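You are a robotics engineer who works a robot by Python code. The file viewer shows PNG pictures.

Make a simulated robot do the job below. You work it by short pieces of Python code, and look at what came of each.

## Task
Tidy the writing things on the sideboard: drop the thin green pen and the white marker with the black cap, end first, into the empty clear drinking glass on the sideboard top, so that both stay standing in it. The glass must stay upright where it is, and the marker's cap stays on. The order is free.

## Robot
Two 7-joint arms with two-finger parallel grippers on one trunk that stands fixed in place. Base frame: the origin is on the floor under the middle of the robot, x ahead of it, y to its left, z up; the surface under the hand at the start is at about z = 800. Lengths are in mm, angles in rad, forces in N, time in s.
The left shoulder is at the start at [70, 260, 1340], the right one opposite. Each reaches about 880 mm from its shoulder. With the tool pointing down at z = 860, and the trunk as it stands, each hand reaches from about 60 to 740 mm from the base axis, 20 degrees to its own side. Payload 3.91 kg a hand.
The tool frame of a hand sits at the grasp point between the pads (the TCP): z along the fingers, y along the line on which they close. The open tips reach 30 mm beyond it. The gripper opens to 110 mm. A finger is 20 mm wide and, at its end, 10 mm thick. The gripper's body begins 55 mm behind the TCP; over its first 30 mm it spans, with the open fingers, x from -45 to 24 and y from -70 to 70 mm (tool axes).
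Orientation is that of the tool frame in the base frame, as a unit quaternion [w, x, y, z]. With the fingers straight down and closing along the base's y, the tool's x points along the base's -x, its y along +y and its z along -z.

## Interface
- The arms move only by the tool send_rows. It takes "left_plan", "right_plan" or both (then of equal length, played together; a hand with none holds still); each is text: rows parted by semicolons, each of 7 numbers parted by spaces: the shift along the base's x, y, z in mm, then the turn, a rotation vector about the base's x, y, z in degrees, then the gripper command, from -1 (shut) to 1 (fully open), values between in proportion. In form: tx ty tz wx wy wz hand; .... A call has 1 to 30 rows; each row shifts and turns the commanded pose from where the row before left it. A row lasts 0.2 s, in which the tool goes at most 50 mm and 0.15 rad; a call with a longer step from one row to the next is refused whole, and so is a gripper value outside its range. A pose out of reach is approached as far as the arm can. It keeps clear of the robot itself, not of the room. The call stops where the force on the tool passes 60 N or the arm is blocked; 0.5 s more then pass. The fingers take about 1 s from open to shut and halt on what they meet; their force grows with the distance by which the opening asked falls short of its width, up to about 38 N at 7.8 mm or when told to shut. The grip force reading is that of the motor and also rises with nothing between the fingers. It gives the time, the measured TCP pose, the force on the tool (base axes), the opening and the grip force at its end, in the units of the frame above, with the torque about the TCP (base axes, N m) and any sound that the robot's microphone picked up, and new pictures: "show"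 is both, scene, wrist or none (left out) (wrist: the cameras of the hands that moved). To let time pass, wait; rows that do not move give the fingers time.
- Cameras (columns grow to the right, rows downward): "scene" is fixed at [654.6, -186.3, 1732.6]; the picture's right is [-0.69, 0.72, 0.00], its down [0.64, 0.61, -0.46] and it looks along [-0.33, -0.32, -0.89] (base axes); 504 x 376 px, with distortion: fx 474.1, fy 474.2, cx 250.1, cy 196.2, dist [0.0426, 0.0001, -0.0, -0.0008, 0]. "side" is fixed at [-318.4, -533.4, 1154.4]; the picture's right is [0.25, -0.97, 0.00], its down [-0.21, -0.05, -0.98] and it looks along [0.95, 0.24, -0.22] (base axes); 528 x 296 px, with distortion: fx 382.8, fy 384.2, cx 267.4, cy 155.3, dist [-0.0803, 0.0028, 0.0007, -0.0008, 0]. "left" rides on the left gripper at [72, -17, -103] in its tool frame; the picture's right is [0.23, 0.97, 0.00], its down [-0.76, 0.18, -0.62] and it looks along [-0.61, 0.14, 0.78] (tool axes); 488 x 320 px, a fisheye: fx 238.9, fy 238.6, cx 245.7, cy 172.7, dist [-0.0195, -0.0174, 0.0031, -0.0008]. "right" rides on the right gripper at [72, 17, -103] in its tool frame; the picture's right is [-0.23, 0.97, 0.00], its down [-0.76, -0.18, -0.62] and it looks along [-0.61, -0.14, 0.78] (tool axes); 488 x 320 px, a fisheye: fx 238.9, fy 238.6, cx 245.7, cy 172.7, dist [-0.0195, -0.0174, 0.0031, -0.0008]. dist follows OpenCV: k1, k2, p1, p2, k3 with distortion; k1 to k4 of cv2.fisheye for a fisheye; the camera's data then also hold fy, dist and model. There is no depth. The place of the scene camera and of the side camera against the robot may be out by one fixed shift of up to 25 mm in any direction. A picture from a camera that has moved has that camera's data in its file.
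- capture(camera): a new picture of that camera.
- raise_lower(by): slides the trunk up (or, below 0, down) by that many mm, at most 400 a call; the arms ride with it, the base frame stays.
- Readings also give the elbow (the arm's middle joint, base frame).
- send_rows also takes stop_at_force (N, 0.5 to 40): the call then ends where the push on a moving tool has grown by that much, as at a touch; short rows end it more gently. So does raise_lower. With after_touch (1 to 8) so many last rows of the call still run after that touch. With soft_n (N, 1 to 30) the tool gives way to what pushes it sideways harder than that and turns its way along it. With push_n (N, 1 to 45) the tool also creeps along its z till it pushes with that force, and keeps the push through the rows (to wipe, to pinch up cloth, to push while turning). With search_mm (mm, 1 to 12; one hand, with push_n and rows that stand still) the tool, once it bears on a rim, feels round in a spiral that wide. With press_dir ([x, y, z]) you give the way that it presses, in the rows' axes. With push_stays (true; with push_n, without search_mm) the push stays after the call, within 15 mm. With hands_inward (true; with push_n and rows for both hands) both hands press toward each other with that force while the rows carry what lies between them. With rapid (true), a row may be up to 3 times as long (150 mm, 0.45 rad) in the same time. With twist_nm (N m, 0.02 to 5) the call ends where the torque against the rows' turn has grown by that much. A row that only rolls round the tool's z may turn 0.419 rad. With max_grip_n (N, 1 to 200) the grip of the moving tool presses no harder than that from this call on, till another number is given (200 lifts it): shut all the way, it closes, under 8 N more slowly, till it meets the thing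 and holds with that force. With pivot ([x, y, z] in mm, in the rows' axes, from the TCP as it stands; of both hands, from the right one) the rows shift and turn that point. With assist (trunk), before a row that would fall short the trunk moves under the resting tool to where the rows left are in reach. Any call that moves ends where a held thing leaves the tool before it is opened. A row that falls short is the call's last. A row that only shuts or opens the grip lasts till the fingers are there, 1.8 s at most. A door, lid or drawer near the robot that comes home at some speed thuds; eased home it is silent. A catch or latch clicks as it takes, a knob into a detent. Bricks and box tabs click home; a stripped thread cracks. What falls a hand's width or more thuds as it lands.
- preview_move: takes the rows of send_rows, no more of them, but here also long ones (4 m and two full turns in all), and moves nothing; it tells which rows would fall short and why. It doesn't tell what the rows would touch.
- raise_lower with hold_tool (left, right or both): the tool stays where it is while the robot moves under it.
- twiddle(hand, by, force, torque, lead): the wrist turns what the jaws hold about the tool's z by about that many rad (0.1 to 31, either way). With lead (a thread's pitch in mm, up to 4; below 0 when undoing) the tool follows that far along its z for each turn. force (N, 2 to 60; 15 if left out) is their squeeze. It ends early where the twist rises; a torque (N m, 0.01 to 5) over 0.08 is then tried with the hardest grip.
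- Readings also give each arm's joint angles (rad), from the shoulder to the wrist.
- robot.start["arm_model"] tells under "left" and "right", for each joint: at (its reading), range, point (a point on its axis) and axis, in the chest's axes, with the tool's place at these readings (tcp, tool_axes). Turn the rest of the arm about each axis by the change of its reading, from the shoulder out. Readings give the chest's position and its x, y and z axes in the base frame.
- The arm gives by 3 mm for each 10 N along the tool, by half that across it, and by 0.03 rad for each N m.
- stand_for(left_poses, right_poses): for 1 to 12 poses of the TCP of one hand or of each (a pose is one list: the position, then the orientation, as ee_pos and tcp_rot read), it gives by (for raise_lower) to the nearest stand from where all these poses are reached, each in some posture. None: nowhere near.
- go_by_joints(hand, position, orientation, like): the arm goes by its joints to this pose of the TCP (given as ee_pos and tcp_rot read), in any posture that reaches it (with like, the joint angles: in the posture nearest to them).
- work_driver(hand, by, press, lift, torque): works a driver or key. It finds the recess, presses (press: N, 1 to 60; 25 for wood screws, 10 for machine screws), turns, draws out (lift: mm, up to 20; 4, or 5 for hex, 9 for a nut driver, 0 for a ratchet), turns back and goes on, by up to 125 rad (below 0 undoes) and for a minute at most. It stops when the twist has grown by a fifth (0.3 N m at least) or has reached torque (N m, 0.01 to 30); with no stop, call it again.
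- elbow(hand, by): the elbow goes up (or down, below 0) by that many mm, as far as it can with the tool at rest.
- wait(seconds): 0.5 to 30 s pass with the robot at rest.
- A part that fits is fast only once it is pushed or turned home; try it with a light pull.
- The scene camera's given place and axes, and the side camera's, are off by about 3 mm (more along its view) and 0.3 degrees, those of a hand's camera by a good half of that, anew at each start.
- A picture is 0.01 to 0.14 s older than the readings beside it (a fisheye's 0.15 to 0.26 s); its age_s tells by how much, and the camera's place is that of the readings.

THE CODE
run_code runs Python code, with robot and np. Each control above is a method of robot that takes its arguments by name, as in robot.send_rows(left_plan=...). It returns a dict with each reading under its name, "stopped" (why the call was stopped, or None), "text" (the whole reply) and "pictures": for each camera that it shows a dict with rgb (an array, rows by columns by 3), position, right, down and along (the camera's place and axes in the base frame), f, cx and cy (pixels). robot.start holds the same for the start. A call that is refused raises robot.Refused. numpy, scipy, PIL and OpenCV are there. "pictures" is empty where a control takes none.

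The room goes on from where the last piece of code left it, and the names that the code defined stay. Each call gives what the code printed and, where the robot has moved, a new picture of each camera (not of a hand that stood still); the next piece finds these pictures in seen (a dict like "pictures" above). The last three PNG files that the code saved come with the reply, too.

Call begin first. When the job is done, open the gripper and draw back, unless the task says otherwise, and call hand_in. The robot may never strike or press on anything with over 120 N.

Request:
begin()

```text
The code runs in /workdir/runs/start0.
time: 0.0
left_ee_pos: [449.1, -88.8, 1201.6]
left_tcp_rot: [0.0, 0.0, 1.0, 0.0]
left_ft_force: [0.4, -0.6, 0.3]
left_ft_torque: [0.01, 0.0, 0.01]
left_width: 109.9
left_gripper_force: 0.0
left_joint angles: [2.262, -0.272, -2.068, 1.581, -0.848, 0.654, -2.784]
left_elbow: [355.3, 130.4, 1555.6]
right_ee_pos: [372.4, -539.1, 1169.3]
right_tcp_rot: [-0.001, 0.0, 1.0, -0.001]
right_ft_force: [0.8, -1.4, 0.0]
right_ft_torque: [0.0, -0.02, 0.02]
right_width: 110.1
right_gripper_force: 0.1
right_joint angles: [-0.281, 2.035, 0.136, 2.012, -1.218, 0.328, 2.169]
right_elbow: [147.0, -596.4, 1500.0]
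trunk travel left (down, up): [-850.0, 90.0]
chest position: [-0.2, -0.7, 1339.6]
chest axes: [[1.0, 0.0, -0.0001], [0.0, 1.0, 0.0003], [0.0001, -0.0003, 1.0]]
at 0 s; pictures: scene, right, left, side
```

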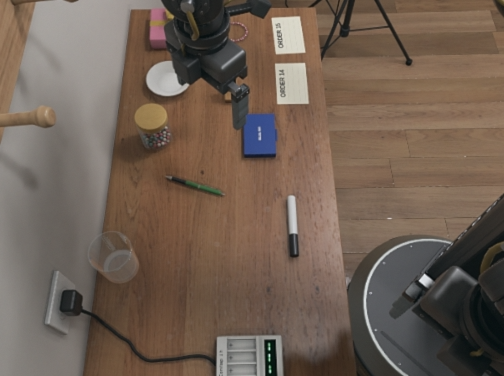

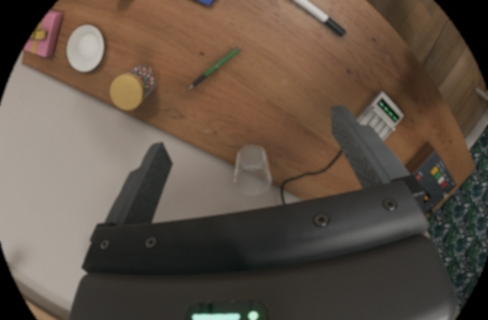

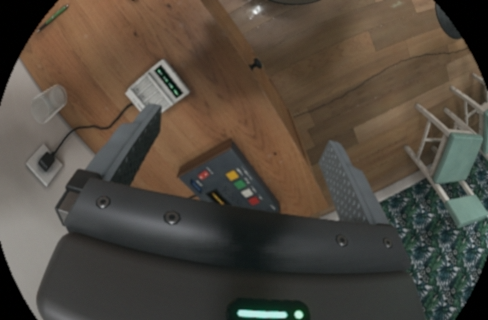

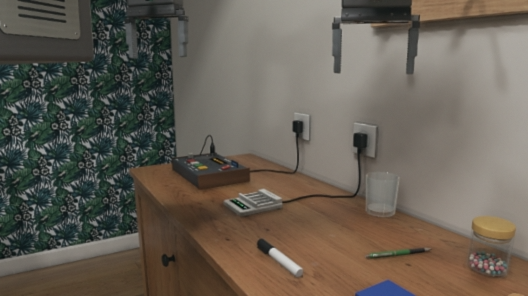

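```python
import cv2, os
from PIL import Image
print(robot.start.keys())
for k,p in robot.start['pictures'].items():
    print(k,{a:(b if a!='rgb' else b.shape) for a,b in p.items()})
print(robot.start['arm_model'])
def save(p,name,box=None,s=3):
    im=p['rgb'] if isinstance(p,dict) else p
    if box: im=im[box[1]:box[3],box[0]:box[2]]
    im=cv2.resize(np.ascontiguousarray(im),None,fx=s,fy=s,interpolation=cv2.INTER_CUBIC)
    Image.fromarray(im).save(name)
P0=robot.start['pictures']
save(P0['scene'],'a.png');save(P0['side'],'b.png');save(P0['right'],'c.png')
```

```text
dict_keys(['stopped', 'text', 'time', 'left_ee_pos', 'left_tcp_rot', 'left_ft_force', 'left_ft_torque', 'left_width', 'left_gripper_force', 'left_joint angles', 'left_elbow', 'right_ee_pos', 'right_tcp_rot', 'right_ft_force', 'right_ft_torque', 'right_width', 'right_gripper_force', 'right_joint angles', 'right_elbow', 'trunk travel left (down, up)', 'chest position', 'chest axes', 'pictures', 'arm_model'])
scene {'position': array([ 654.6, -186.3, 1732.6]), 'right': array([-0.6906,  0.7232,  0.    ]), 'down': array([ 0.6434,  0.6143, -0.4568]), 'along': array([-0.3304, -0.3155, -0.8896]), 'f': 474.1, 'cx': 250.1, 'cy': 196.2, 'fy': 474.2, 'dist': array([ 0.0426,  0.0001, -0.    , -0.0008,  0.    ]), 'model': 'radial', 'age_s': 0.017, 'rgb': (376, 504, 3)}
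right {'position': array([ 300.8, -523.4, 1271.4]), 'right': array([0.2268, 0.9739, 0.001 ]), 'down': array([ 0.7622, -0.1781,  0.6223]), 'along': array([ 0.6062, -0.1404, -0.7828]), 'f': 238.9, 'cx': 245.7, 'cy': 172.7, 'fy': 238.6, 'dist': array([-0.0195, -0.0174,  0.0031, -0.0008]), 'model': 'fisheye', 'age_s': 0.194, 'rgb': (320, 488, 3)}
left {'position': array([ 377. , -106.3, 1305.5]), 'right': array([-0.2268,  0.974 ,  0.0015]), 'down': array([0.762 , 0.1765, 0.623 ]), 'along': array([ 0.6065,  0.1425, -0.7822]), 'f': 238.9, 'cx': 245.7, 'cy': 172.7, 'fy': 238.6, 'dist': array([-0.0195, -0.0174,  0.0031, -0.0008]), 'model': 'fisheye', 'age_s': 0.207, 'rgb': (320, 488, 3)}
side {'position': array([-318.4, -533.4, 1154.4]), 'right': array([ 0.2453, -0.9694,  0.    ]), 'down': array([-0.2107, -0.0533, -0.9761]), 'along': array([ 0.9463,  0.2395, -0.2173]), 'f': 382.8, 'cx': 267.4, 'cy': 155.3, 'fy': 384.2, 'dist': array([-0.0803,  0.0028,  0.0007, -0.0008,  0.    ]), 'model': 'radial', 'age_s': 0.037, 'rgb': (296, 528, 3)}
{'left': {'at': [2.26177, -0.27297, -2.06874, 1.58074, -0.84823, 0.6545, -2.78363], 'range': [[-1.15192, 2.96706], [-0.40143, 2.56563], [-2.56563, 2.56563], [0.03491, 2.51327], [-1.46608, 1.46608], [-2.00713, 2.00713], [-3.00197, 3.00197]], 'point': [[69.8, 188.2, 0.0], [69.8, 260.6, 0.0], [154.0, 230.0, 69.7], [354.4, 132.4, 216.2], [404.0, -72.0, 113.3], [448.2, -88.5, 51.8], [448.2, -88.5, -3.2]], 'axis': [[0.0, -1.0, 0.0003], [-0.6374, 0.0002, 0.7705], [-0.742, 0.2694, -0.6139], [0.6592, 0.4597, -0.5951], [-0.7432, 0.2778, -0.6087], [0.3501, 0.9367, 0.0001], [0.0001, -0.0001, 1.0]], 'slides': [False, False, False, False, False, False, False], 'tcp': [448.2, -88.5, -138.2], 'tool_axes': [[-1.0, -0.0003, 0.0001], [-0.0003, 1.0, 0.0001], [-0.0001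, 0.0001, -1.0]]}, 'right': {'at': [-0.2803, 2.0354, 0.13596, 2.01236, -1.21876, 0.32777, 2.16927], 'range': [[-1.15192, 2.96706], [-0.40143, 2.56563], [-2.56563, 2.56563], [0.03491, 2.51327], [-1.46608, 1.46608], [-2.00713, 2.00713], [-3.00197, 3.00197]], 'point': [[69.8, -187.4, 0.1], [69.8, -259.7, 0.2], [83.9, -361.2, 49.1], [147.3, -596.1, 158.3], [358.3, -518.9, 92.5], [372.4, -539.6, 19.2], [372.4, -539.6, -35.8]], 'axis': [[0.0, -1.0, 0.0003], [-0.961, 0.0001, 0.2765], [0.1239, -0.8939, 0.4309], [0.1146, 0.4442, 0.8886], [0.5333, -0.7822, 0.3222], [0.8262, 0.5633, -0.0001], [0.0001, -0.0003, -1.0]], 'slides': [False, False, False, False, False, False, False], 'tcp': [372.4, -539.6, -170.8], 'tool_axes': [[-1.0, 0.0001, -0.0001], [0.0001, 1.0, -0.0003], [0.0001, -0.0003, -1.0]]}}
at 0 s; pictures: a.png, b.png, c.png
```

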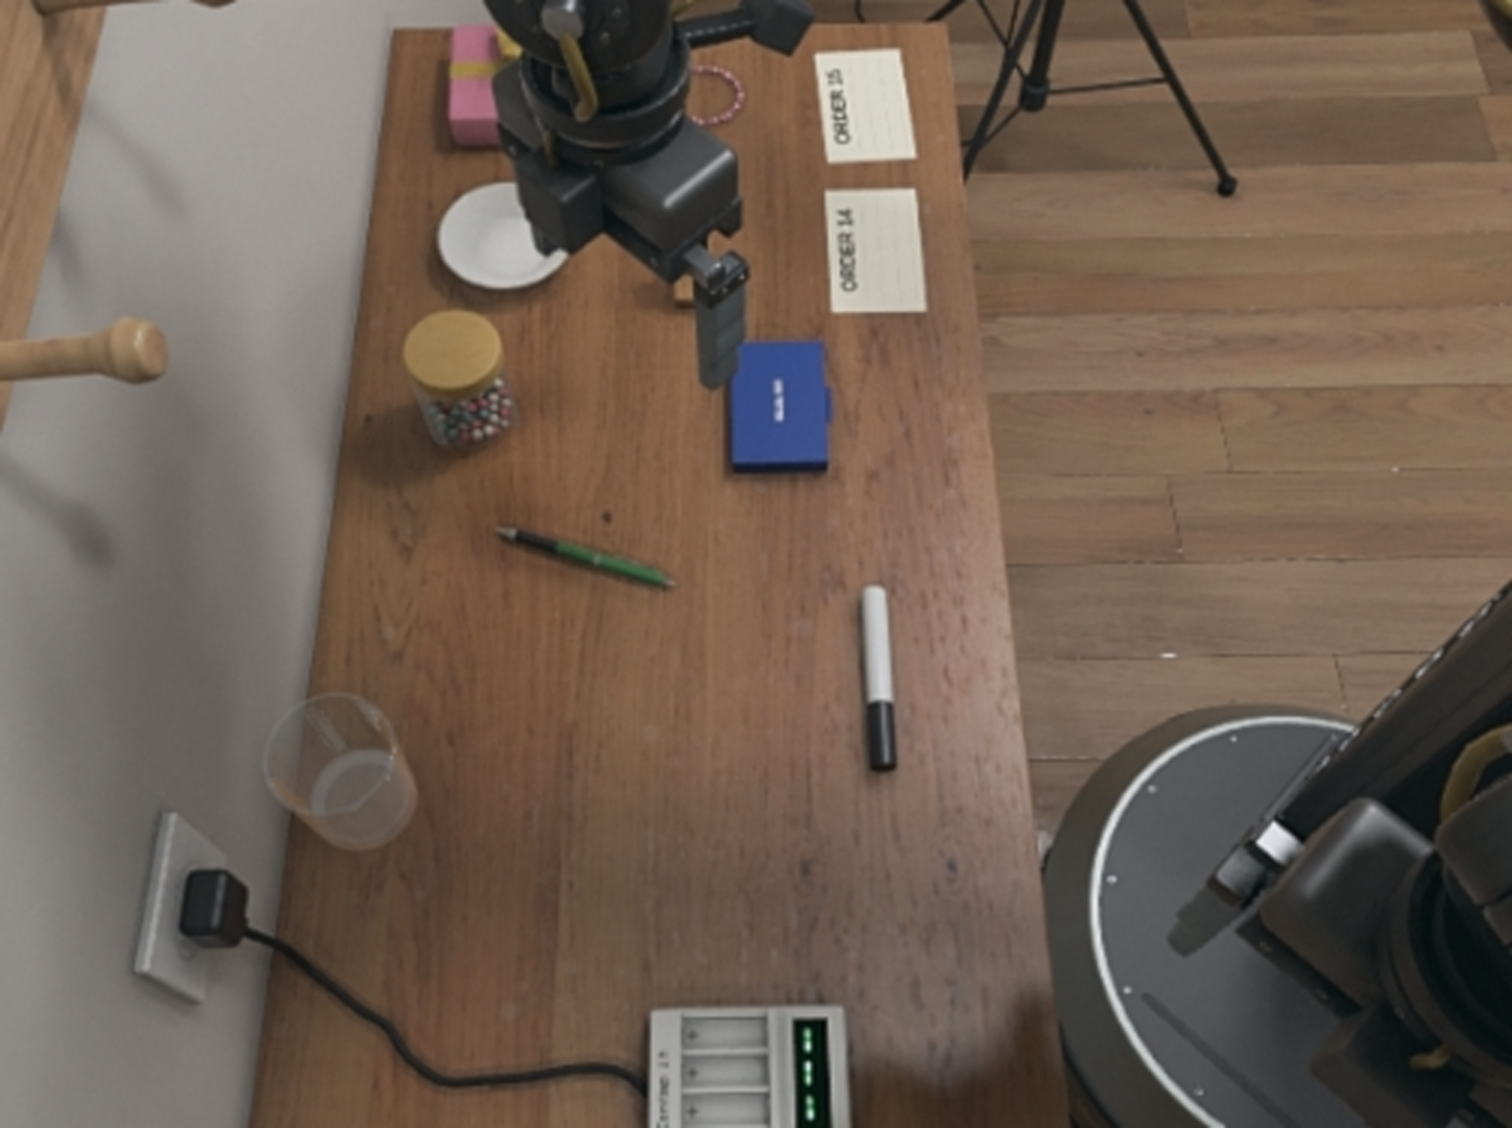

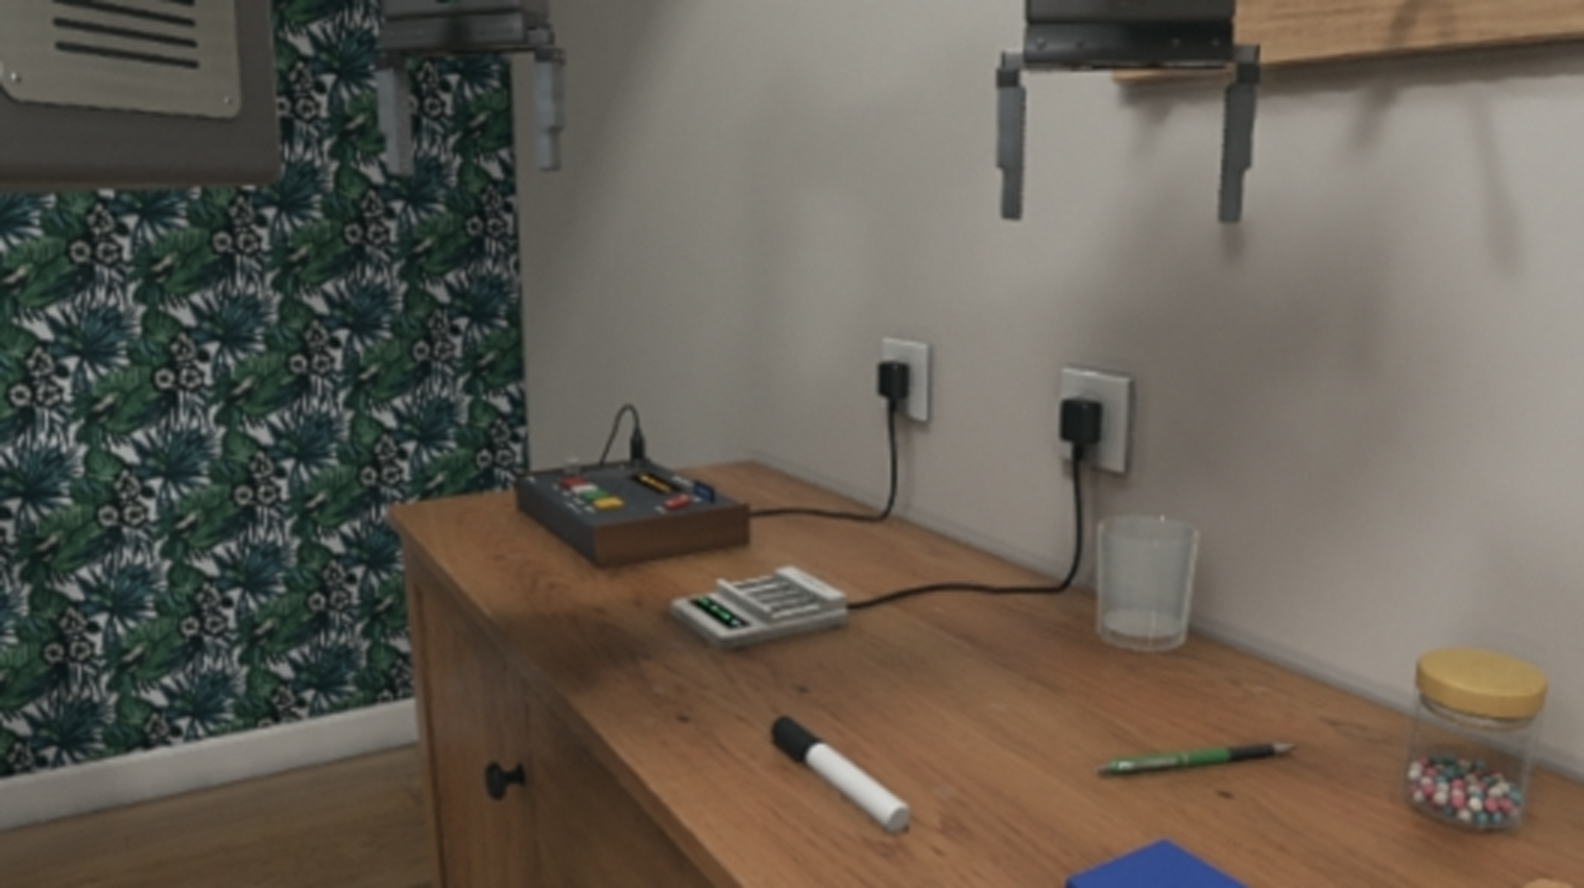

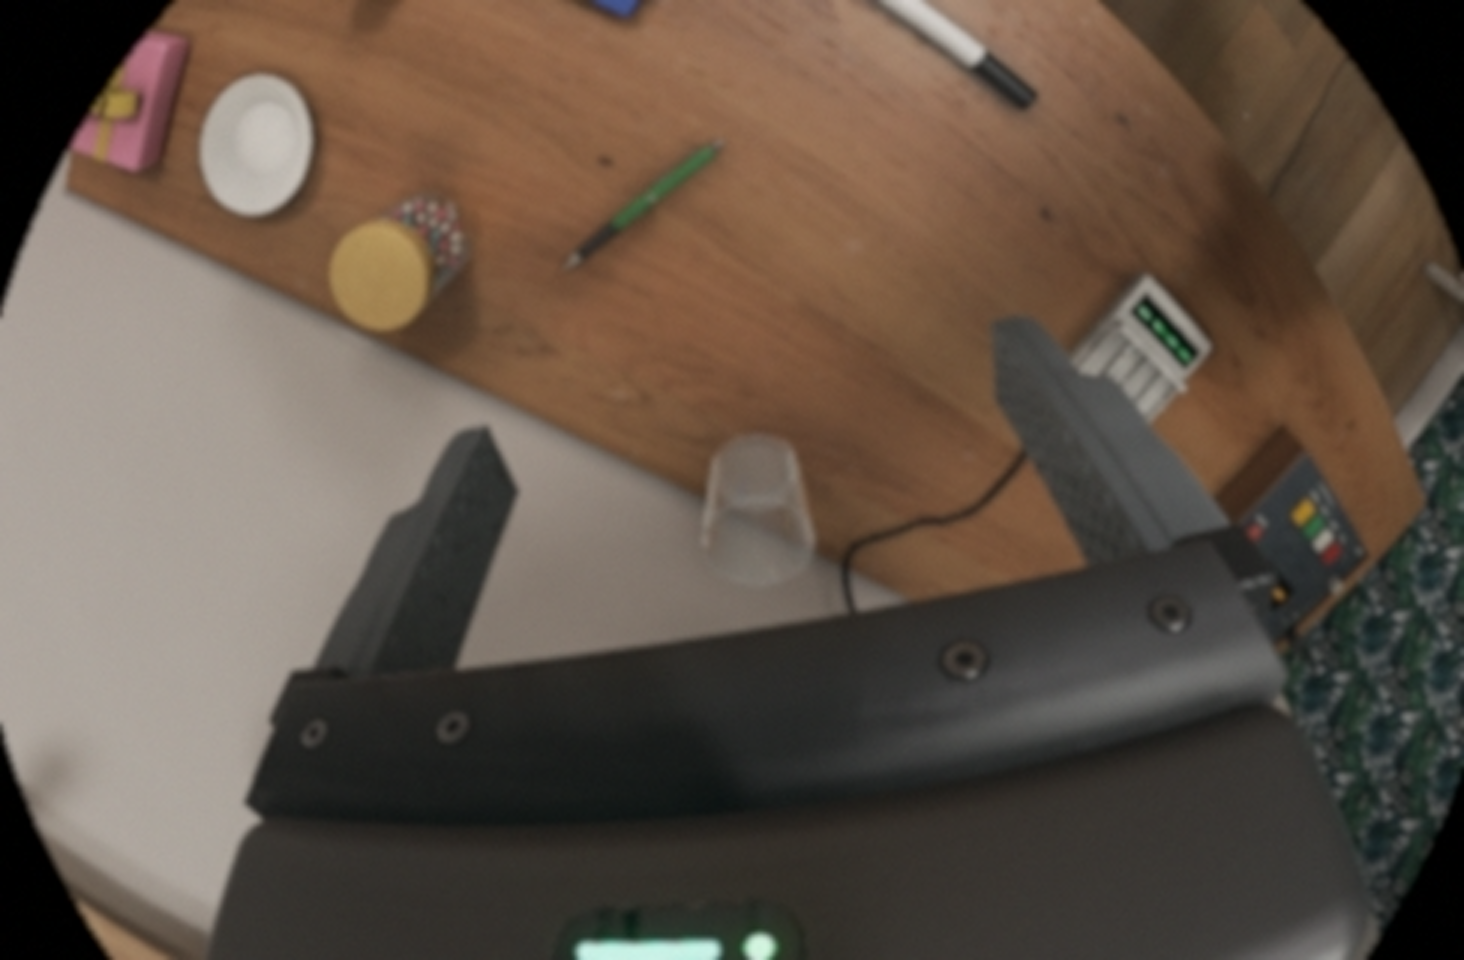

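```python
from scipy.spatial.transform import Rotation as Rot
def Kmat(p): return np.array([[p['f'],0,p['cx']],[0,p['fy'],p['cy']],[0,0,1.]])
def Rm(p): return np.stack([p['right'],p['down'],p['along']],1)
def ray(p,uv):
    pts=np.array(uv,float).reshape(-1,1,2)
    if p['model']=='fisheye': n=cv2.fisheye.undistortPoints(pts,Kmat(p),np.array(p['dist'],float))
    else: n=cv2.undistortPoints(pts,Kmat(p),np.array(p['dist'],float))
    d=Rm(p)@np.array([*n[0,0],1.]); return d/np.linalg.norm(d)
def proj(p,X):
    X=np.array(X,float).reshape(-1,3); c=(X-p['position'])@Rm(p)
    if p['model']=='fisheye':
        r=np.hypot(c[:,0],c[:,1]); th=np.arctan2(r,c[:,2]); k=p['dist']
        td=th*(1+k[0]*th**2+k[1]*th**4+k[2]*th**6+k[3]*th**8)
        return np.stack([p['f']*td*c[:,0]/r+p['cx'],p['fy']*td*c[:,1]/r+p['cy']],1)
    return cv2.projectPoints(c,np.zeros(3),np.zeros(3),Kmat(p),np.array(p['dist'],float))[0][:,0]
def onz(p,uv,z):
    d=ray(p,uv); return p['position']+d*(z-p['position'][2])/d[2]
def tri(obs):
    A=np.zeros((3,3));b=np.zeros(3)
    for p,uv in obs:
        d=ray(p,uv);M=np.eye(3)-np.outer(d,d);A+=M;b+=M@p['position']
    X=np.linalg.solve(A,b)
    return X,[np.round(proj(p,X)[0]-uv,1) for p,uv in obs]
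def u(x,y,s=3,o=(0,0)): return np.array([(x+.5)/s-.5+o[0],(y+.5)/s-.5+o[1]])
np.set_printoptions(precision=2,suppress=True)
S,D,Rr,L=P0['scene'],P0['side'],P0['right'],P0['left']
pts={'pentip':[(S,u(497,531)),(D,u(1295,747)),(Rr,u(565,270))],
'penend':[(S,u(675,584)),(D,u(1098,770)),(Rr,u(724,143))],
'capend':[(S,u(883,765)),(D,u(780,728)),(Rr,u(1030,102))],
'capjoin':[(S,u(879,703)),(D,u(812,750)),(Rr,u(980,62))],
'markend':[(S,u(874,592)),(D,u(897,816))],
'glassrim':[(S,u(333,760)),(D,u(1148,528)),(Rr,u(758,540))],
'glassbot':[(S,u(364,800)),(D,u(1143,632)),(Rr,u(756,470))],
'jarlid':[(S,u(453,350)),(D,u(1481,668)),(Rr,u(379,277))],
'knot':[(S,u(607,517)),(D,u(1226,794)),(Rr,u(605,160))],
}
for k,o in pts.items():
    print(k,*tri(o), '| scene+side',tri(o[:2])[0])
for uv in [(392,30),(252,1120),(947,24),(1068,1120)]: print(onz(S,u(*uv),800))
```

```text
pentip [ 413.74 -674.34  820.74] [array([-0.1,  2.1]), array([-1.9, -1.2]), array([-3.6, -1.1])] | scene+side [ 409.98 -677.72  820.59]
penend [ 355.93 -549.91  820.94] [array([-0.8,  2.3]), array([-1.1, -1.9]), array([-2.8, -2.5])] | scene+side [ 350.52 -552.36  820.29]
capend [ 356.94 -349.75  825.56] [array([-0.6,  2.3]), array([ 1.5, -1.3]), array([-0.3, -2.8])] | scene+side [ 351.86 -350.19  825.33]
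capjoin [ 326.84 -379.97  828.21] [array([-0.5,  2.8]), array([ 2.1, -1.5]), array([-0.2, -3.4])] | scene+side [ 320.79 -380.33  828.41]
markend [ 258.22 -442.46  825.36] [array([0.3, 0.1]), array([ 0.4, -0.1])] | scene+side [ 258.22 -442.46  825.36]
glassrim [ 607.98 -583.31  905.38] [array([ 0.9, -0.3]), array([-1. ,  0.6]), array([-1.2,  1.5])] | scene+side [ 609.48 -584.72  906.29]
glassbot [ 607.9  -585.17  819.29] [array([1.1, 0.8]), array([-1. , -0.3]), array([-2. ,  0.6])] | scene+side [ 608.25 -587.89  818.89]
jarlid [ 359.67 -761.1   903.16] [array([0.2, 3.1]), array([-2.6, -0.6]), array([-5.2, -0.4])] | scene+side [ 355.46 -764.96  904.77]
knot [ 348.95 -626.29  816.39] [array([-0.1,  2.4]), array([-1.2, -1.6]), array([-3.4, -1.5])] | scene+side [ 344.58 -629.21  816.37]
[  119.36 -1150.48   800.  ]
[ 783.57 -485.93  800.  ]
[-237.93 -789.93  800.  ]
[ 438.73 -123.1   800.  ]
at 0 s; pictures: none, as the robot has not moved
```

```python
def qR(q): return Rot.from_quat([q[1],q[2],q[3],q[0]])
def Rq(R):
    x,y,z,w=R.as_quat(); return [w,x,y,z]
state=dict(robot.start)
def upd(r):
    global state
    state.update({k:v for k,v in r.items() if k!='pictures'}); return r
def pose(h='right'): return np.array(state[h+'_ee_pos'],float),qR(state[h+'_tcp_rot'])
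GR={'right':1.0,'left':1.0}
def rows_to(pos,R=None,h='right',step=35,astep=7,g=None,n=None,frm=None):
    p0,R0=frm if frm else pose(h)
    if R is None: R=R0
    d=np.array(pos,float)-p0; w=np.degrees((R*R0.inv()).as_rotvec())
    if n is None: n=int(max(1,np.ceil(np.linalg.norm(d)/step),np.ceil(np.linalg.norm(w)/astep)))
    g=GR[h] if g is None else g
    return [[*(d/n),*(w/n),g]]*n
def txt(rows): return '; '.join(' '.join('%.3f'%v for v in r) for r in rows)
def rep(r,h='right'):
    print('stop',r.get('stopped'),'t',r['time'],'pos',r[h+'_ee_pos'],'q',r[h+'_tcp_rot'],'F',r[h+'_ft_force'],'w',r[h+'_width'],'gf',r[h+'_gripper_force'],'\n   j',r[h+'_joint angles'],'elb',r[h+'_elbow'],'chest',r['chest position'])
    for l in r['text'].split('\n'):
        if any(s in l.lower() for s in ['sound','heard','short','thud','click']): print('   >>',l)
def send(rows,h='right',**kw):
    r=upd(robot.send_rows(**{h+'_plan':txt(rows)},**kw)); GR[h]=rows[-1][6]; rep(r,h); return r
def move(pos,R=None,h='right',step=35,astep=7,g=None,n=None,**kw):
    return send(rows_to(pos,R,h,step,astep,g,n),h,**kw)
def Rxz(x,z):
    z=np.array(z,float);z/=np.linalg.norm(z);x=np.array(x,float);x-=z*(x@z);x/=np.linalg.norm(x)
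    return Rot.from_matrix(np.stack([x,np.cross(z,x),z],1))
AM=robot.start['arm_model']
def fk(q,h='right',chest=None):
    m=AM[h]; T=np.eye(4); pts=[]
    for i in range(7):
        a=np.array(m['axis'][i]);p=np.array(m['point'][i]);R=Rot.from_rotvec(a/np.linalg.norm(a)*(q[i]-m['at'][i])).as_matrix()
        pts.append(T[:3,:3]@p+T[:3,3])
        M=np.eye(4);M[:3,:3]=R;M[:3,3]=p-R@p;T=T@M
    c=np.array(state['chest position'] if chest is None else chest)
    return T[:3,:3]@m['tcp']+T[:3,3]+c, Rot.from_matrix(T[:3,:3]@np.array(m['tool_axes']).T), np.array(pts)+c
from scipy.optimize import least_squares
def ik(pos,R,q0,h='right',chest=None,w=1.0):
    rg=np.array(AM[h]['range']);q0=np.clip(q0,rg[:,0]+.031,rg[:,1]-.031)
    def f(q):
        p,Rr_,_=fk(q,h,chest); return np.r_[p-pos,300*(Rr_*R.inv()).as_rotvec(),w*(q-q0)]
    s=least_squares(f,q0,bounds=(rg[:,0]+.03,rg[:,1]-.03)); return s.x,np.linalg.norm(s.fun[:6])
qs=np.array(state['right_joint angles'])
print(fk(qs)[0])
p,R=pose()
Rv=Rxz([-0.72,0.69,0],[0,0,-1])
print(robot.preview_move(right_plan=txt(rows_to([380,-480,1020],R)))['text'])
```

```text
[ 372.27 -540.2  1168.52]
every row is in reach
at 0 s; pictures: scene, side
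```

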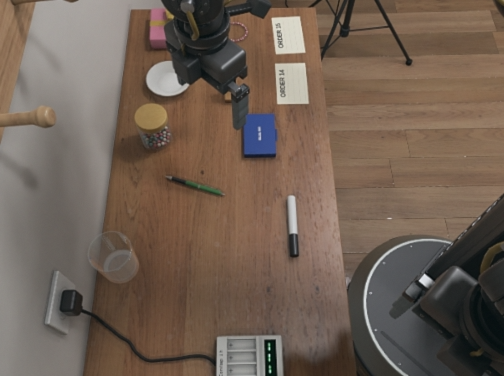

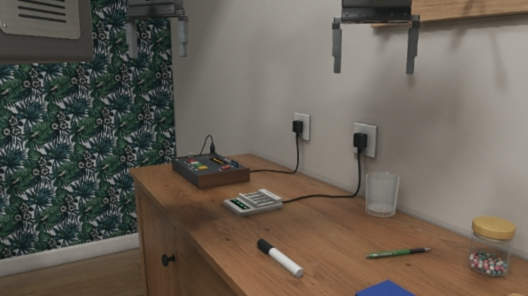

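```python
def yawdown(deg): return Rot.from_euler('z',deg,degrees=True)*Rxz([-1,0,0],[0,0,-1])
def horiz(az,pitch=0):  # tool z toward azimuth az, pitched down by pitch, camera up
    a=np.radians(az);p_=np.radians(pitch)
    return Rxz([0,0,1],[np.cos(a)*np.cos(p_),np.sin(a)*np.cos(p_),-np.sin(p_)])
for name,pos,R in [('marker',[280,-425,835],yawdown(44)),('pen tipdown',[365,-570,835],yawdown(-65)),('pen tipup',[403,-650,835],yawdown(115))]+[('ins %d'%az,[608-22*np.cos(np.radians(az)),-585-22*np.sin(np.radians(az)),935],horiz(az)) for az in (-90,-70,-45,-20,0)]:
    q,e=ik(np.array(pos),R,qs); print(name,q,round(e,1),fk(q)[2][3])
r=move([330,-470,1030],yawdown(0),show='both')
V1=r['pictures']
```

```text
marker [ 0.04  1.05 -0.51  2.   -1.39 -0.66  1.32] 0.0 [ 105.65 -580.21 1138.33]
pen tipdown [ 0.21  1.07 -0.4   1.41 -1.33 -0.46  2.64] 0.0 [ 138.03 -586.41 1157.6 ]
pen tipup [-1.12  2.01 -0.01  1.58 -0.32  0.13 -0.02] 89.6 [ 227.18 -603.37 1381.29]
ins -90 [-1.12  2.54  0.25  1.72 -1.2  -0.58  0.89] 268.9 [ 366.84 -469.66 1449.59]
ins -70 [-1.12  2.54  0.12  1.79 -0.89 -0.88  0.64] 231.5 [ 365.11 -472.95 1447.94]
ins -45 [-1.12  2.32  0.01  1.9  -0.02 -1.29 -0.31] 177.4 [ 316.08 -536.69 1424.1 ]
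ins -20 [-1.12  2.12 -0.08  1.8   0.71 -0.83 -1.13] 174.7 [ 258.76 -584.71 1396.61]
ins 0 [ 0.29  0.32  0.93  0.97 -0.97  0.06  2.97] 0.0 [ 188.96 -403.73 1009.09]
stop None t 1.6 pos [329.3, -472.2, 1030.1] q [-0.001, 0.0, 1.0, -0.001] F [0.8, -0.5, -0.1] w 110.1 gf 0.1 
   j [-0.733, 1.974, 0.209, 2.258, -0.949, -0.101, 2.417] elb [195.5, -606.7, 1431.7] chest [0.2, -0.6, 1339.6]
at 2 s; pictures: scene, right, side
```

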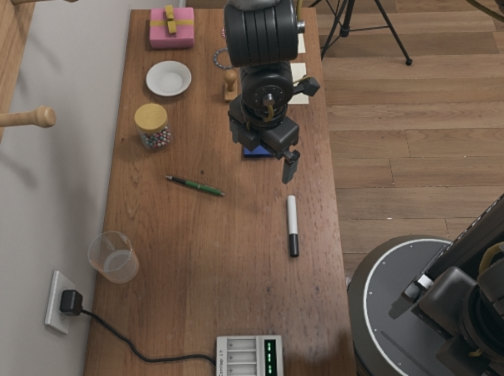

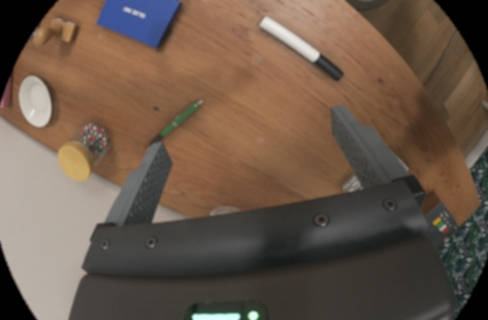

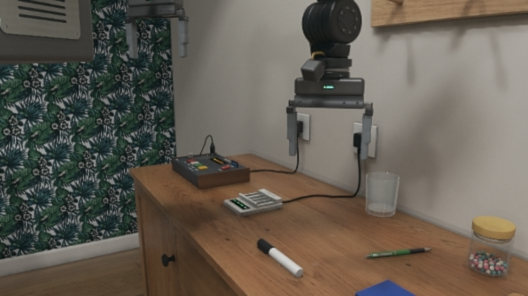

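```python
rng=np.random.default_rng(0)
rg=np.array(AM['right']['range'])
def sols(pos,R,chest=None,n=12):
    out=[]
    for i in range(n):
        q0=rng.uniform(rg[:,0],rg[:,1]); q,e=ik(np.array(pos,float),R,q0,chest=chest,w=0.3)
        if e<1.5:
            m=np.min(np.minimum(q-rg[:,0],rg[:,1]-q)); out.append((m,q))
    return sorted(out,key=lambda t:-t[0])
for cz in (1340,1200):
  for az in (-70,-45,-20):
    for pit in (0,25):
      ss=sols([608-22*np.cos(np.radians(az)),-585-22*np.sin(np.radians(az)),935],horiz(az,pit),[0,0,cz],n=8)
      print(cz,az,pit,len(ss))
      for m,q in ss[:2]: print('     ',round(m,2),q,fk(q,chest=[0,0,cz])[2][3])
save(V1['right'],'a.png');save(V1['side'],'b.png');save(V1['scene'],'c.png')
```

```text
1340 -70 0 6
      0.32 [ 1.    0.64 -1.85  1.03 -0.15 -1.68 -0.65] [ 334.96 -462.37 1159.2 ]
      0.27 [ 1.01 -0.13  2.3   0.82 -0.95  0.29  1.54] [ 378.85 -235.52 1121.02]
1340 -70 25 3
      0.54 [ 0.93  0.76 -1.3   1.19 -0.79 -1.47 -0.44] [ 310.95 -498.03 1169.34]
      0.5 [ 0.74  0.75 -1.25  1.24  0.52 -1.51 -1.62] [ 275.75 -496.94 1127.  ]
1340 -45 0 6
      0.46 [ 0.27  0.48 -0.52  1.14  1.01 -0.32 -2.54] [ 188.21 -421.89 1017.96]
      0.18 [ 0.55 -0.22  1.27  1.28 -0.36  0.07  2.48] [ 274.51 -205.53 1025.05]
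1340 -45 25 5
      0.83 [ 0.35  0.8  -0.76  1.45  0.63 -1.01 -2.16] [ 187.56 -515.89 1085.91]
      0.36 [ 1.31  0.92 -2.2   1.49 -0.22 -1.18 -0.56] [ 306.22 -545.38 1258.73]
1340 -20 0 3
      0.37 [ 0.58  0.92 -1.61  1.13  1.1  -0.48 -1.76] [ 209.62 -540.88 1126.78]
      0.32 [ 0.75 -0.02  1.95  1.11 -1.15 -0.57  2.26] [ 320.01 -281.87 1055.5 ]
1340 -20 25 6
      0.26 [ 0.77 -0.14  1.61  1.47 -0.59 -0.92  2.28] [ 332.81 -236.69 1067.35]
      0.12 [ 1.32  1.04 -2.45  1.48  0.53 -0.75 -1.19] [ 264.34 -576.95 1265.02]
1200 -70 0 5
      0.13 [ 1.29  0.85 -2.02  1.48  0.25 -1.87 -1.14] [ 325.36 -526.55 1112.91]
      0.11 [ 0.68 -0.3   0.84  1.46  0.47  0.16  2.46] [ 318.96 -171.61  927.6 ]
1200 -70 25 6
      0.26 [ 0.75  0.87 -0.8   1.59 -0.33 -1.75 -1.25] [ 263.9  -535.29 1025.48]
      0.1 [ 1.61 -0.3   2.26  1.59 -0.24 -0.05  1.52] [ 438.98 -171.54 1193.71]
1200 -45 0 5
      0.19 [ 0.47 -0.21  0.84  1.71  0.04 -0.3   2.65] [ 258.51 -204.08  875.46]
      0.09 [ 0.62 -0.31  1.12  1.7  -0.18 -0.31  2.5 ] [ 296.22 -171.88  908.35]
1200 -45 25 6
      0.73 [ 1.11  1.16 -1.4   1.77 -0.65 -1.28 -0.78] [ 234.13 -593.73 1125.58]
      0.7 [ 1.33  1.13 -1.67  1.76 -0.77 -1.25 -0.56] [ 252.3  -589.27 1153.06]
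1200 -20 0 5
      0.73 [ 0.09  0.98 -0.45  1.69  0.61 -0.44 -2.27] [ 116.92 -566.58  981.63]
      0.6 [ 0.01  0.83 -0.18  1.7   0.43 -0.39 -2.4 ] [ 104.07 -535.66  941.67]
1200 -20 25 6
      0.7 [ 0.97  1.36 -1.43  1.81  0.02 -0.76 -1.46] [ 161.78 -623.53 1142.52]
      0.7 [ 0.75  1.35 -1.16  1.81 -0.02 -0.76 -1.5 ] [ 154.65 -622.56 1127.43]
Traceback (most recent call last):
  File "code5", line 17, in <module>
    save(V1['right'],'a.png');save(V1['side'],'b.png');save(V1['scene'],'c.png')
                                   ~~^^^^^^^^
KeyError: 'side'
at 2 s; pictures: a.png
```

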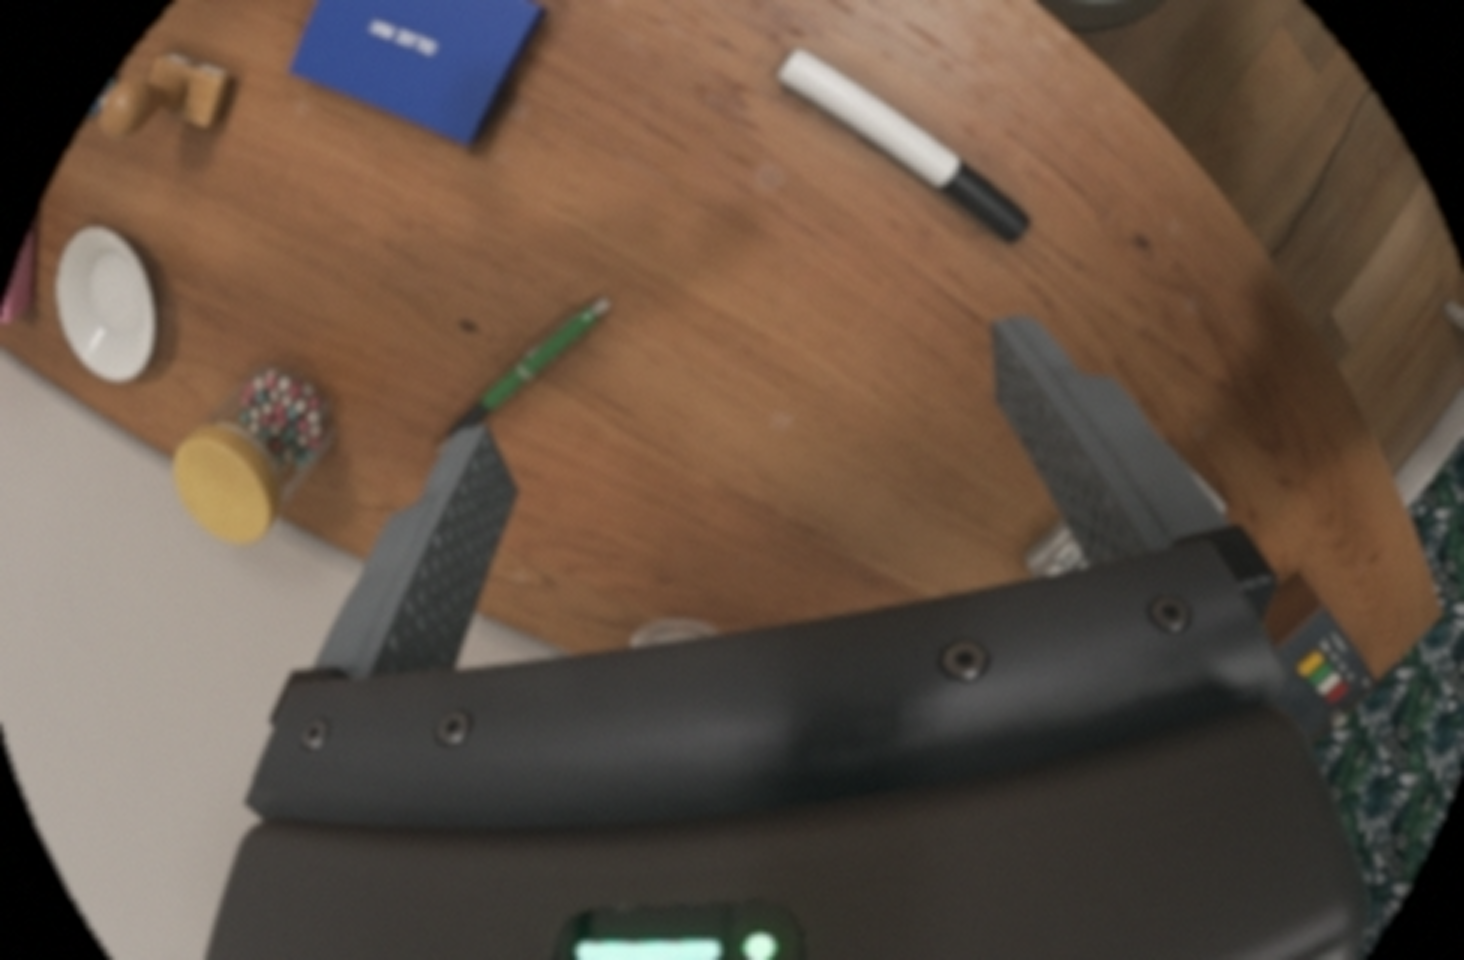

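```python
V1=dict(seen)
r=move([290,-420,960],yawdown(44),show='both')
V2=r['pictures']; V2['side']=robot.capture(camera='side')['pictures']['side']
save(V2['right'],'a.png');save(V2['side'],'b.png');save(V2['scene'],'c.png')
```

```text
stop None t 3.4 pos [291.3, -418.4, 959.7] q [0.003, -0.375, 0.927, 0.001] F [0.0, 0.4, -0.2] w 110.1 gf 0.1 
   j [-1.121, 2.1, 0.262, 2.347, -0.695, -0.394, 1.765] elb [261.2, -582.3, 1396.4] chest [0.7, -0.2, 1337.3]
at 3 s; pictures: scene, right, side, a.png, b.png, c.png
```

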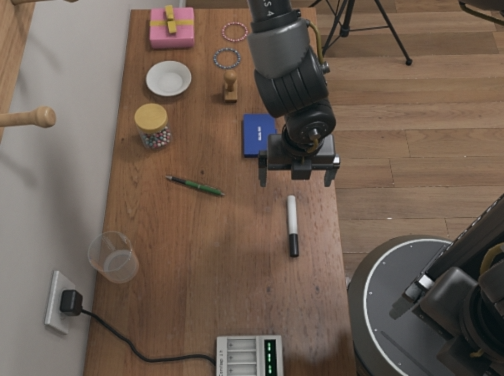

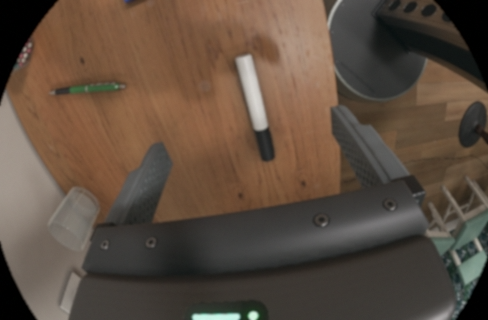

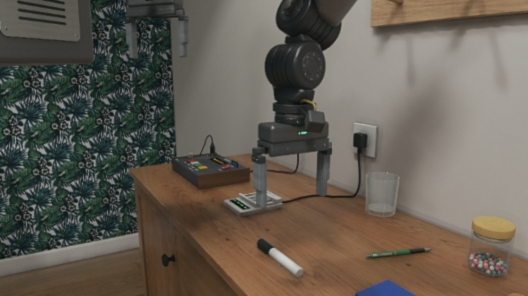

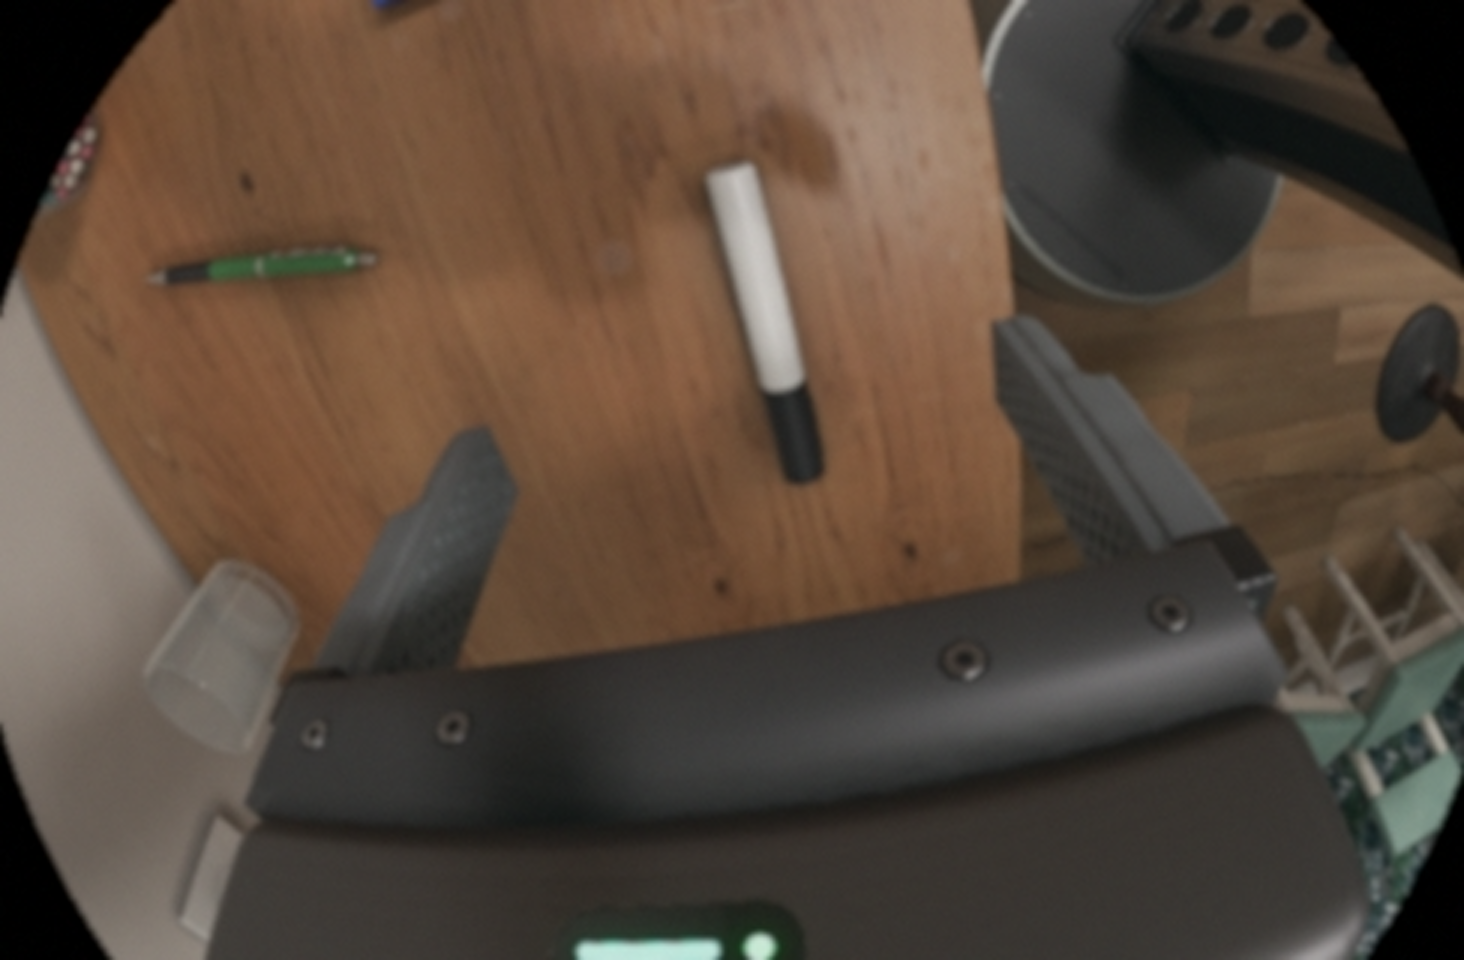

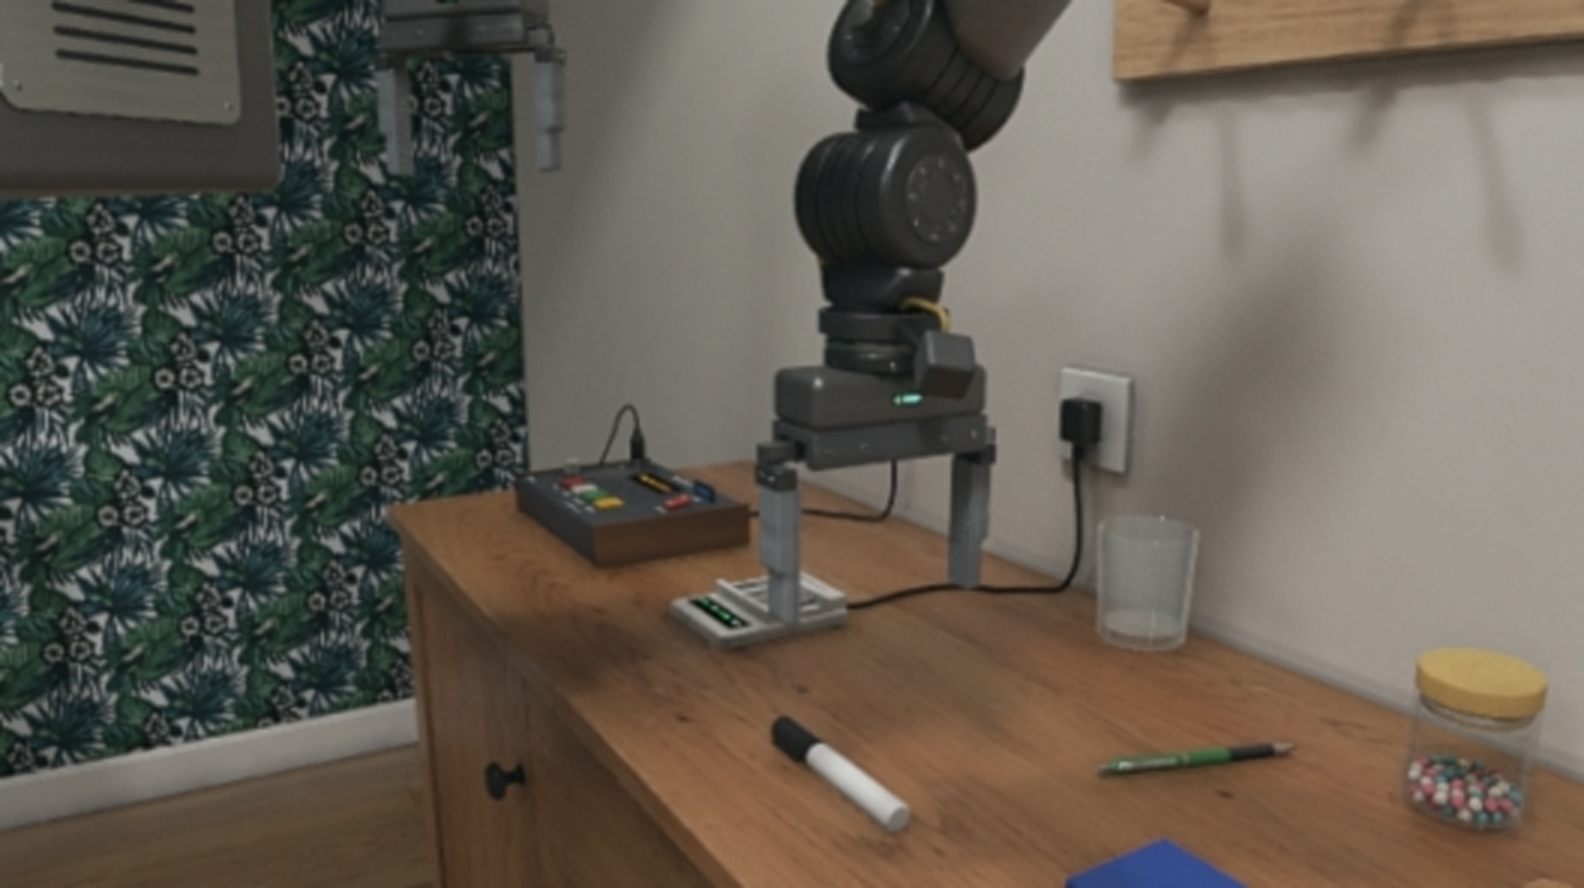

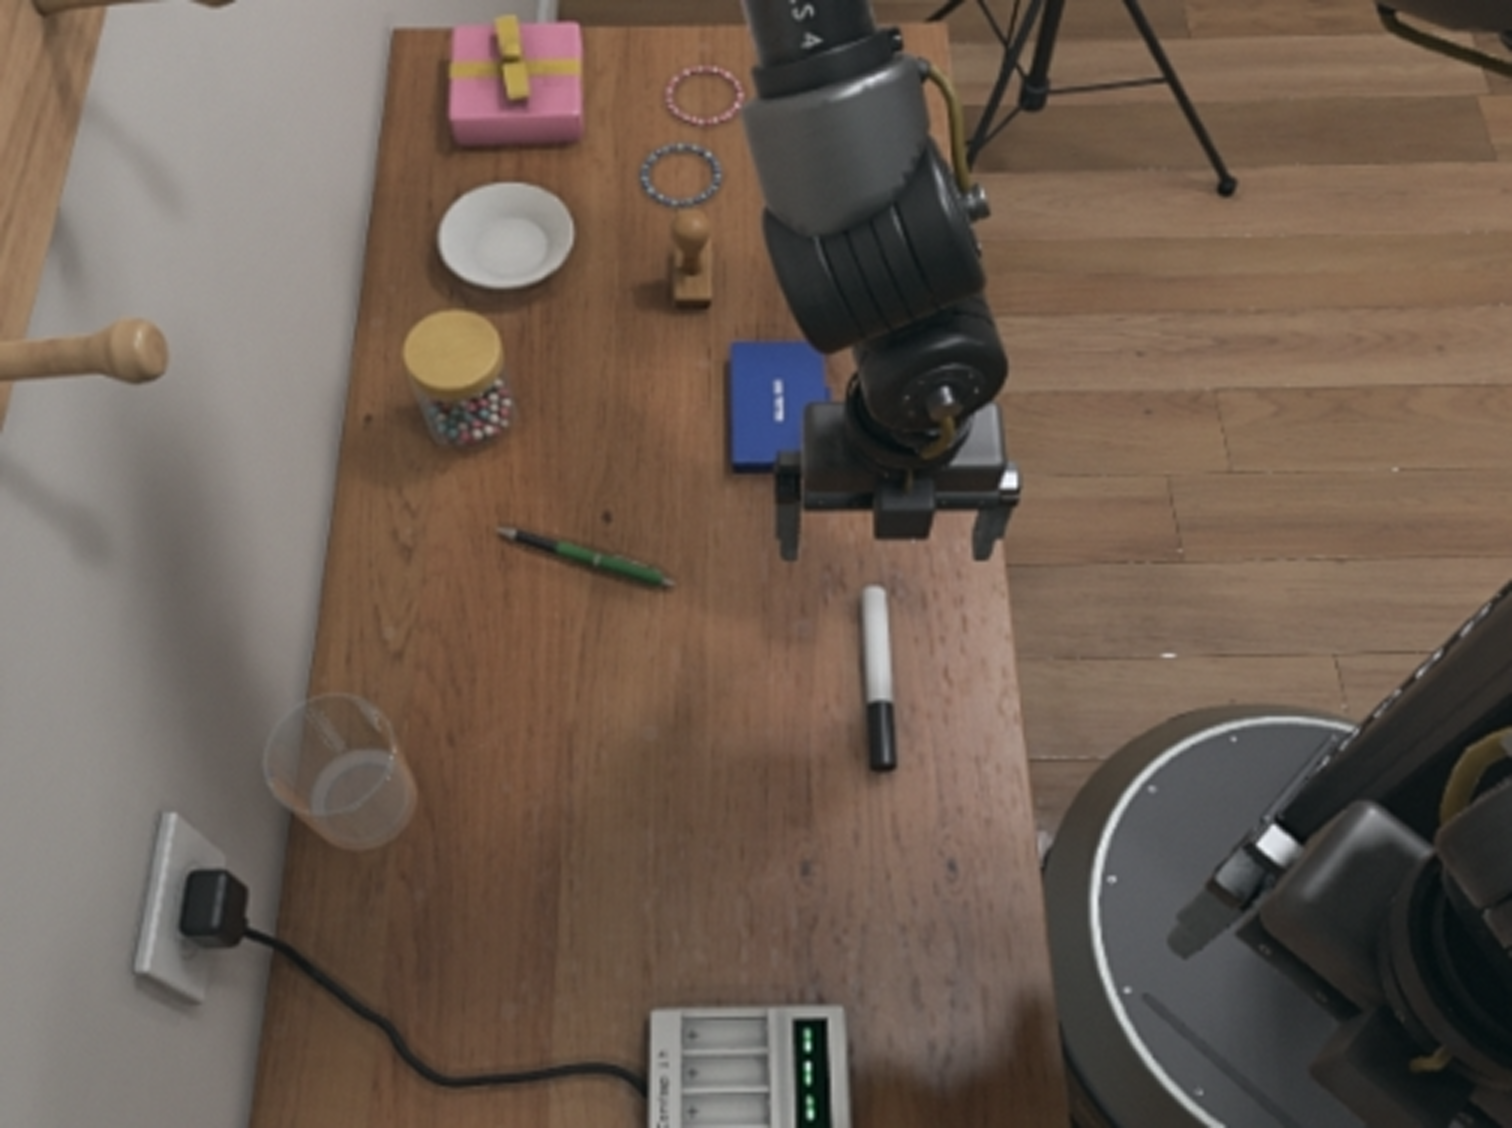

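```python
R0,R1,R2=P0['right'],V1['right'],V2['right']
W={'pentip':[(R0,u(565,270)),(R2,u(148,279))],
'penend':[(R0,u(724,143)),(R1,u(609,301)),(R2,u(377,259))],
'capend':[(R0,u(1030,102)),(R1,u(1021,231)),(R2,u(804,477))],
'capjoin':[(R0,u(980,62)),(R1,u(950,176)),(R2,u(784,386))],
'markend':[(R1,u(790,64)),(R2,u(730,172))],
'knot':[(R0,u(605,160)),(R1,u(468,326)),(R2,u(247,182))],
'knot2':[(R0,u(1121,119)),(R1,u(1141,241)),(R2,u(910,550))],
'glassrim':[(R0,u(758,540)),(R2,u(198,708))],
'glassbot':[(R0,u(756,470)),(R2,u(254,603))]}
pts['knot2']=[(S,u(952,868)),(D,u(684,719))]
for k,o in W.items():
    X,e=tri(o); print(k,X,e,' fixed-wrist',tri(pts[k][:2])[0]-X)
p,R=pose()
for sy,a,b in [(-1,u(789,556),u(964,585)),(1,u(983,556),u(784,620))]:
    X=p+R.apply([0,sy*60,30]); Y,e=tri([(S,a),(D,b)]); print(X,Y,Y-X,e)
```

```text
pentip [ 423.92 -672.59  802.76] [array([0.7, 0.3]), array([-0.4, -0.9])]  fixed-wrist [-13.94  -5.13  17.82]
penend [ 366.39 -545.19  799.18] [array([1.1, 0.5]), array([-0.7, -0.1]), array([-0.3, -1. ])]  fixed-wrist [-15.87  -7.17  21.1 ]
capend [ 364.53 -342.45  814.86] [array([1.6, 0.1]), array([-1. , -0.4]), array([-1.3, -0.5])]  fixed-wrist [-12.67  -7.74  10.47]
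capjoin [ 335.51 -371.19  806.41] [array([1.2, 0.1]), array([-0.3, -0.4]), array([-1.5, -0.7])]  fixed-wrist [-14.72  -9.14  22.  ]
markend [ 272.04 -432.47  800.42] [array([ 0.3, -0.1]), array([-0.3, -0.1])]  fixed-wrist [-13.81  -9.99  24.94]
knot [ 358.34 -623.42  796.44] [array([1.2, 0.7]), array([-0.5, -0.4]), array([-0.5, -1.1])]  fixed-wrist [-13.76  -5.79  19.93]
knot2 [ 379.82 -268.58  804.64] [array([ 1.3, -0.2]), array([-0.6, -0.4]), array([-1.6, -0.3])]  fixed-wrist [-8.69 -5.61  9.39]
glassrim [ 617.69 -579.27  891.57] [array([1.6, 0.3]), array([-1.4, -1.3])]  fixed-wrist [-8.21 -5.45 14.71]
glassbot [ 617.88 -579.05  805.72] [array([1.3, 0.3]), array([-1.1, -1.2])]  fixed-wrist [-9.63 -8.84 13.18]
[ 333.16 -461.4   929.72] [ 326.7  -467.    940.64] [-6.46 -5.6  10.91] [array([-0.2, -0.2]), array([-0.3,  0.1])]
[ 249.73 -375.15  929.68] [ 242.53 -379.11  941.1 ] [-7.2  -3.96 11.43] [array([-0.8, -0.4]), array([-1.1,  0.1])]
at 3 s; pictures: none, as the robot has not moved
```

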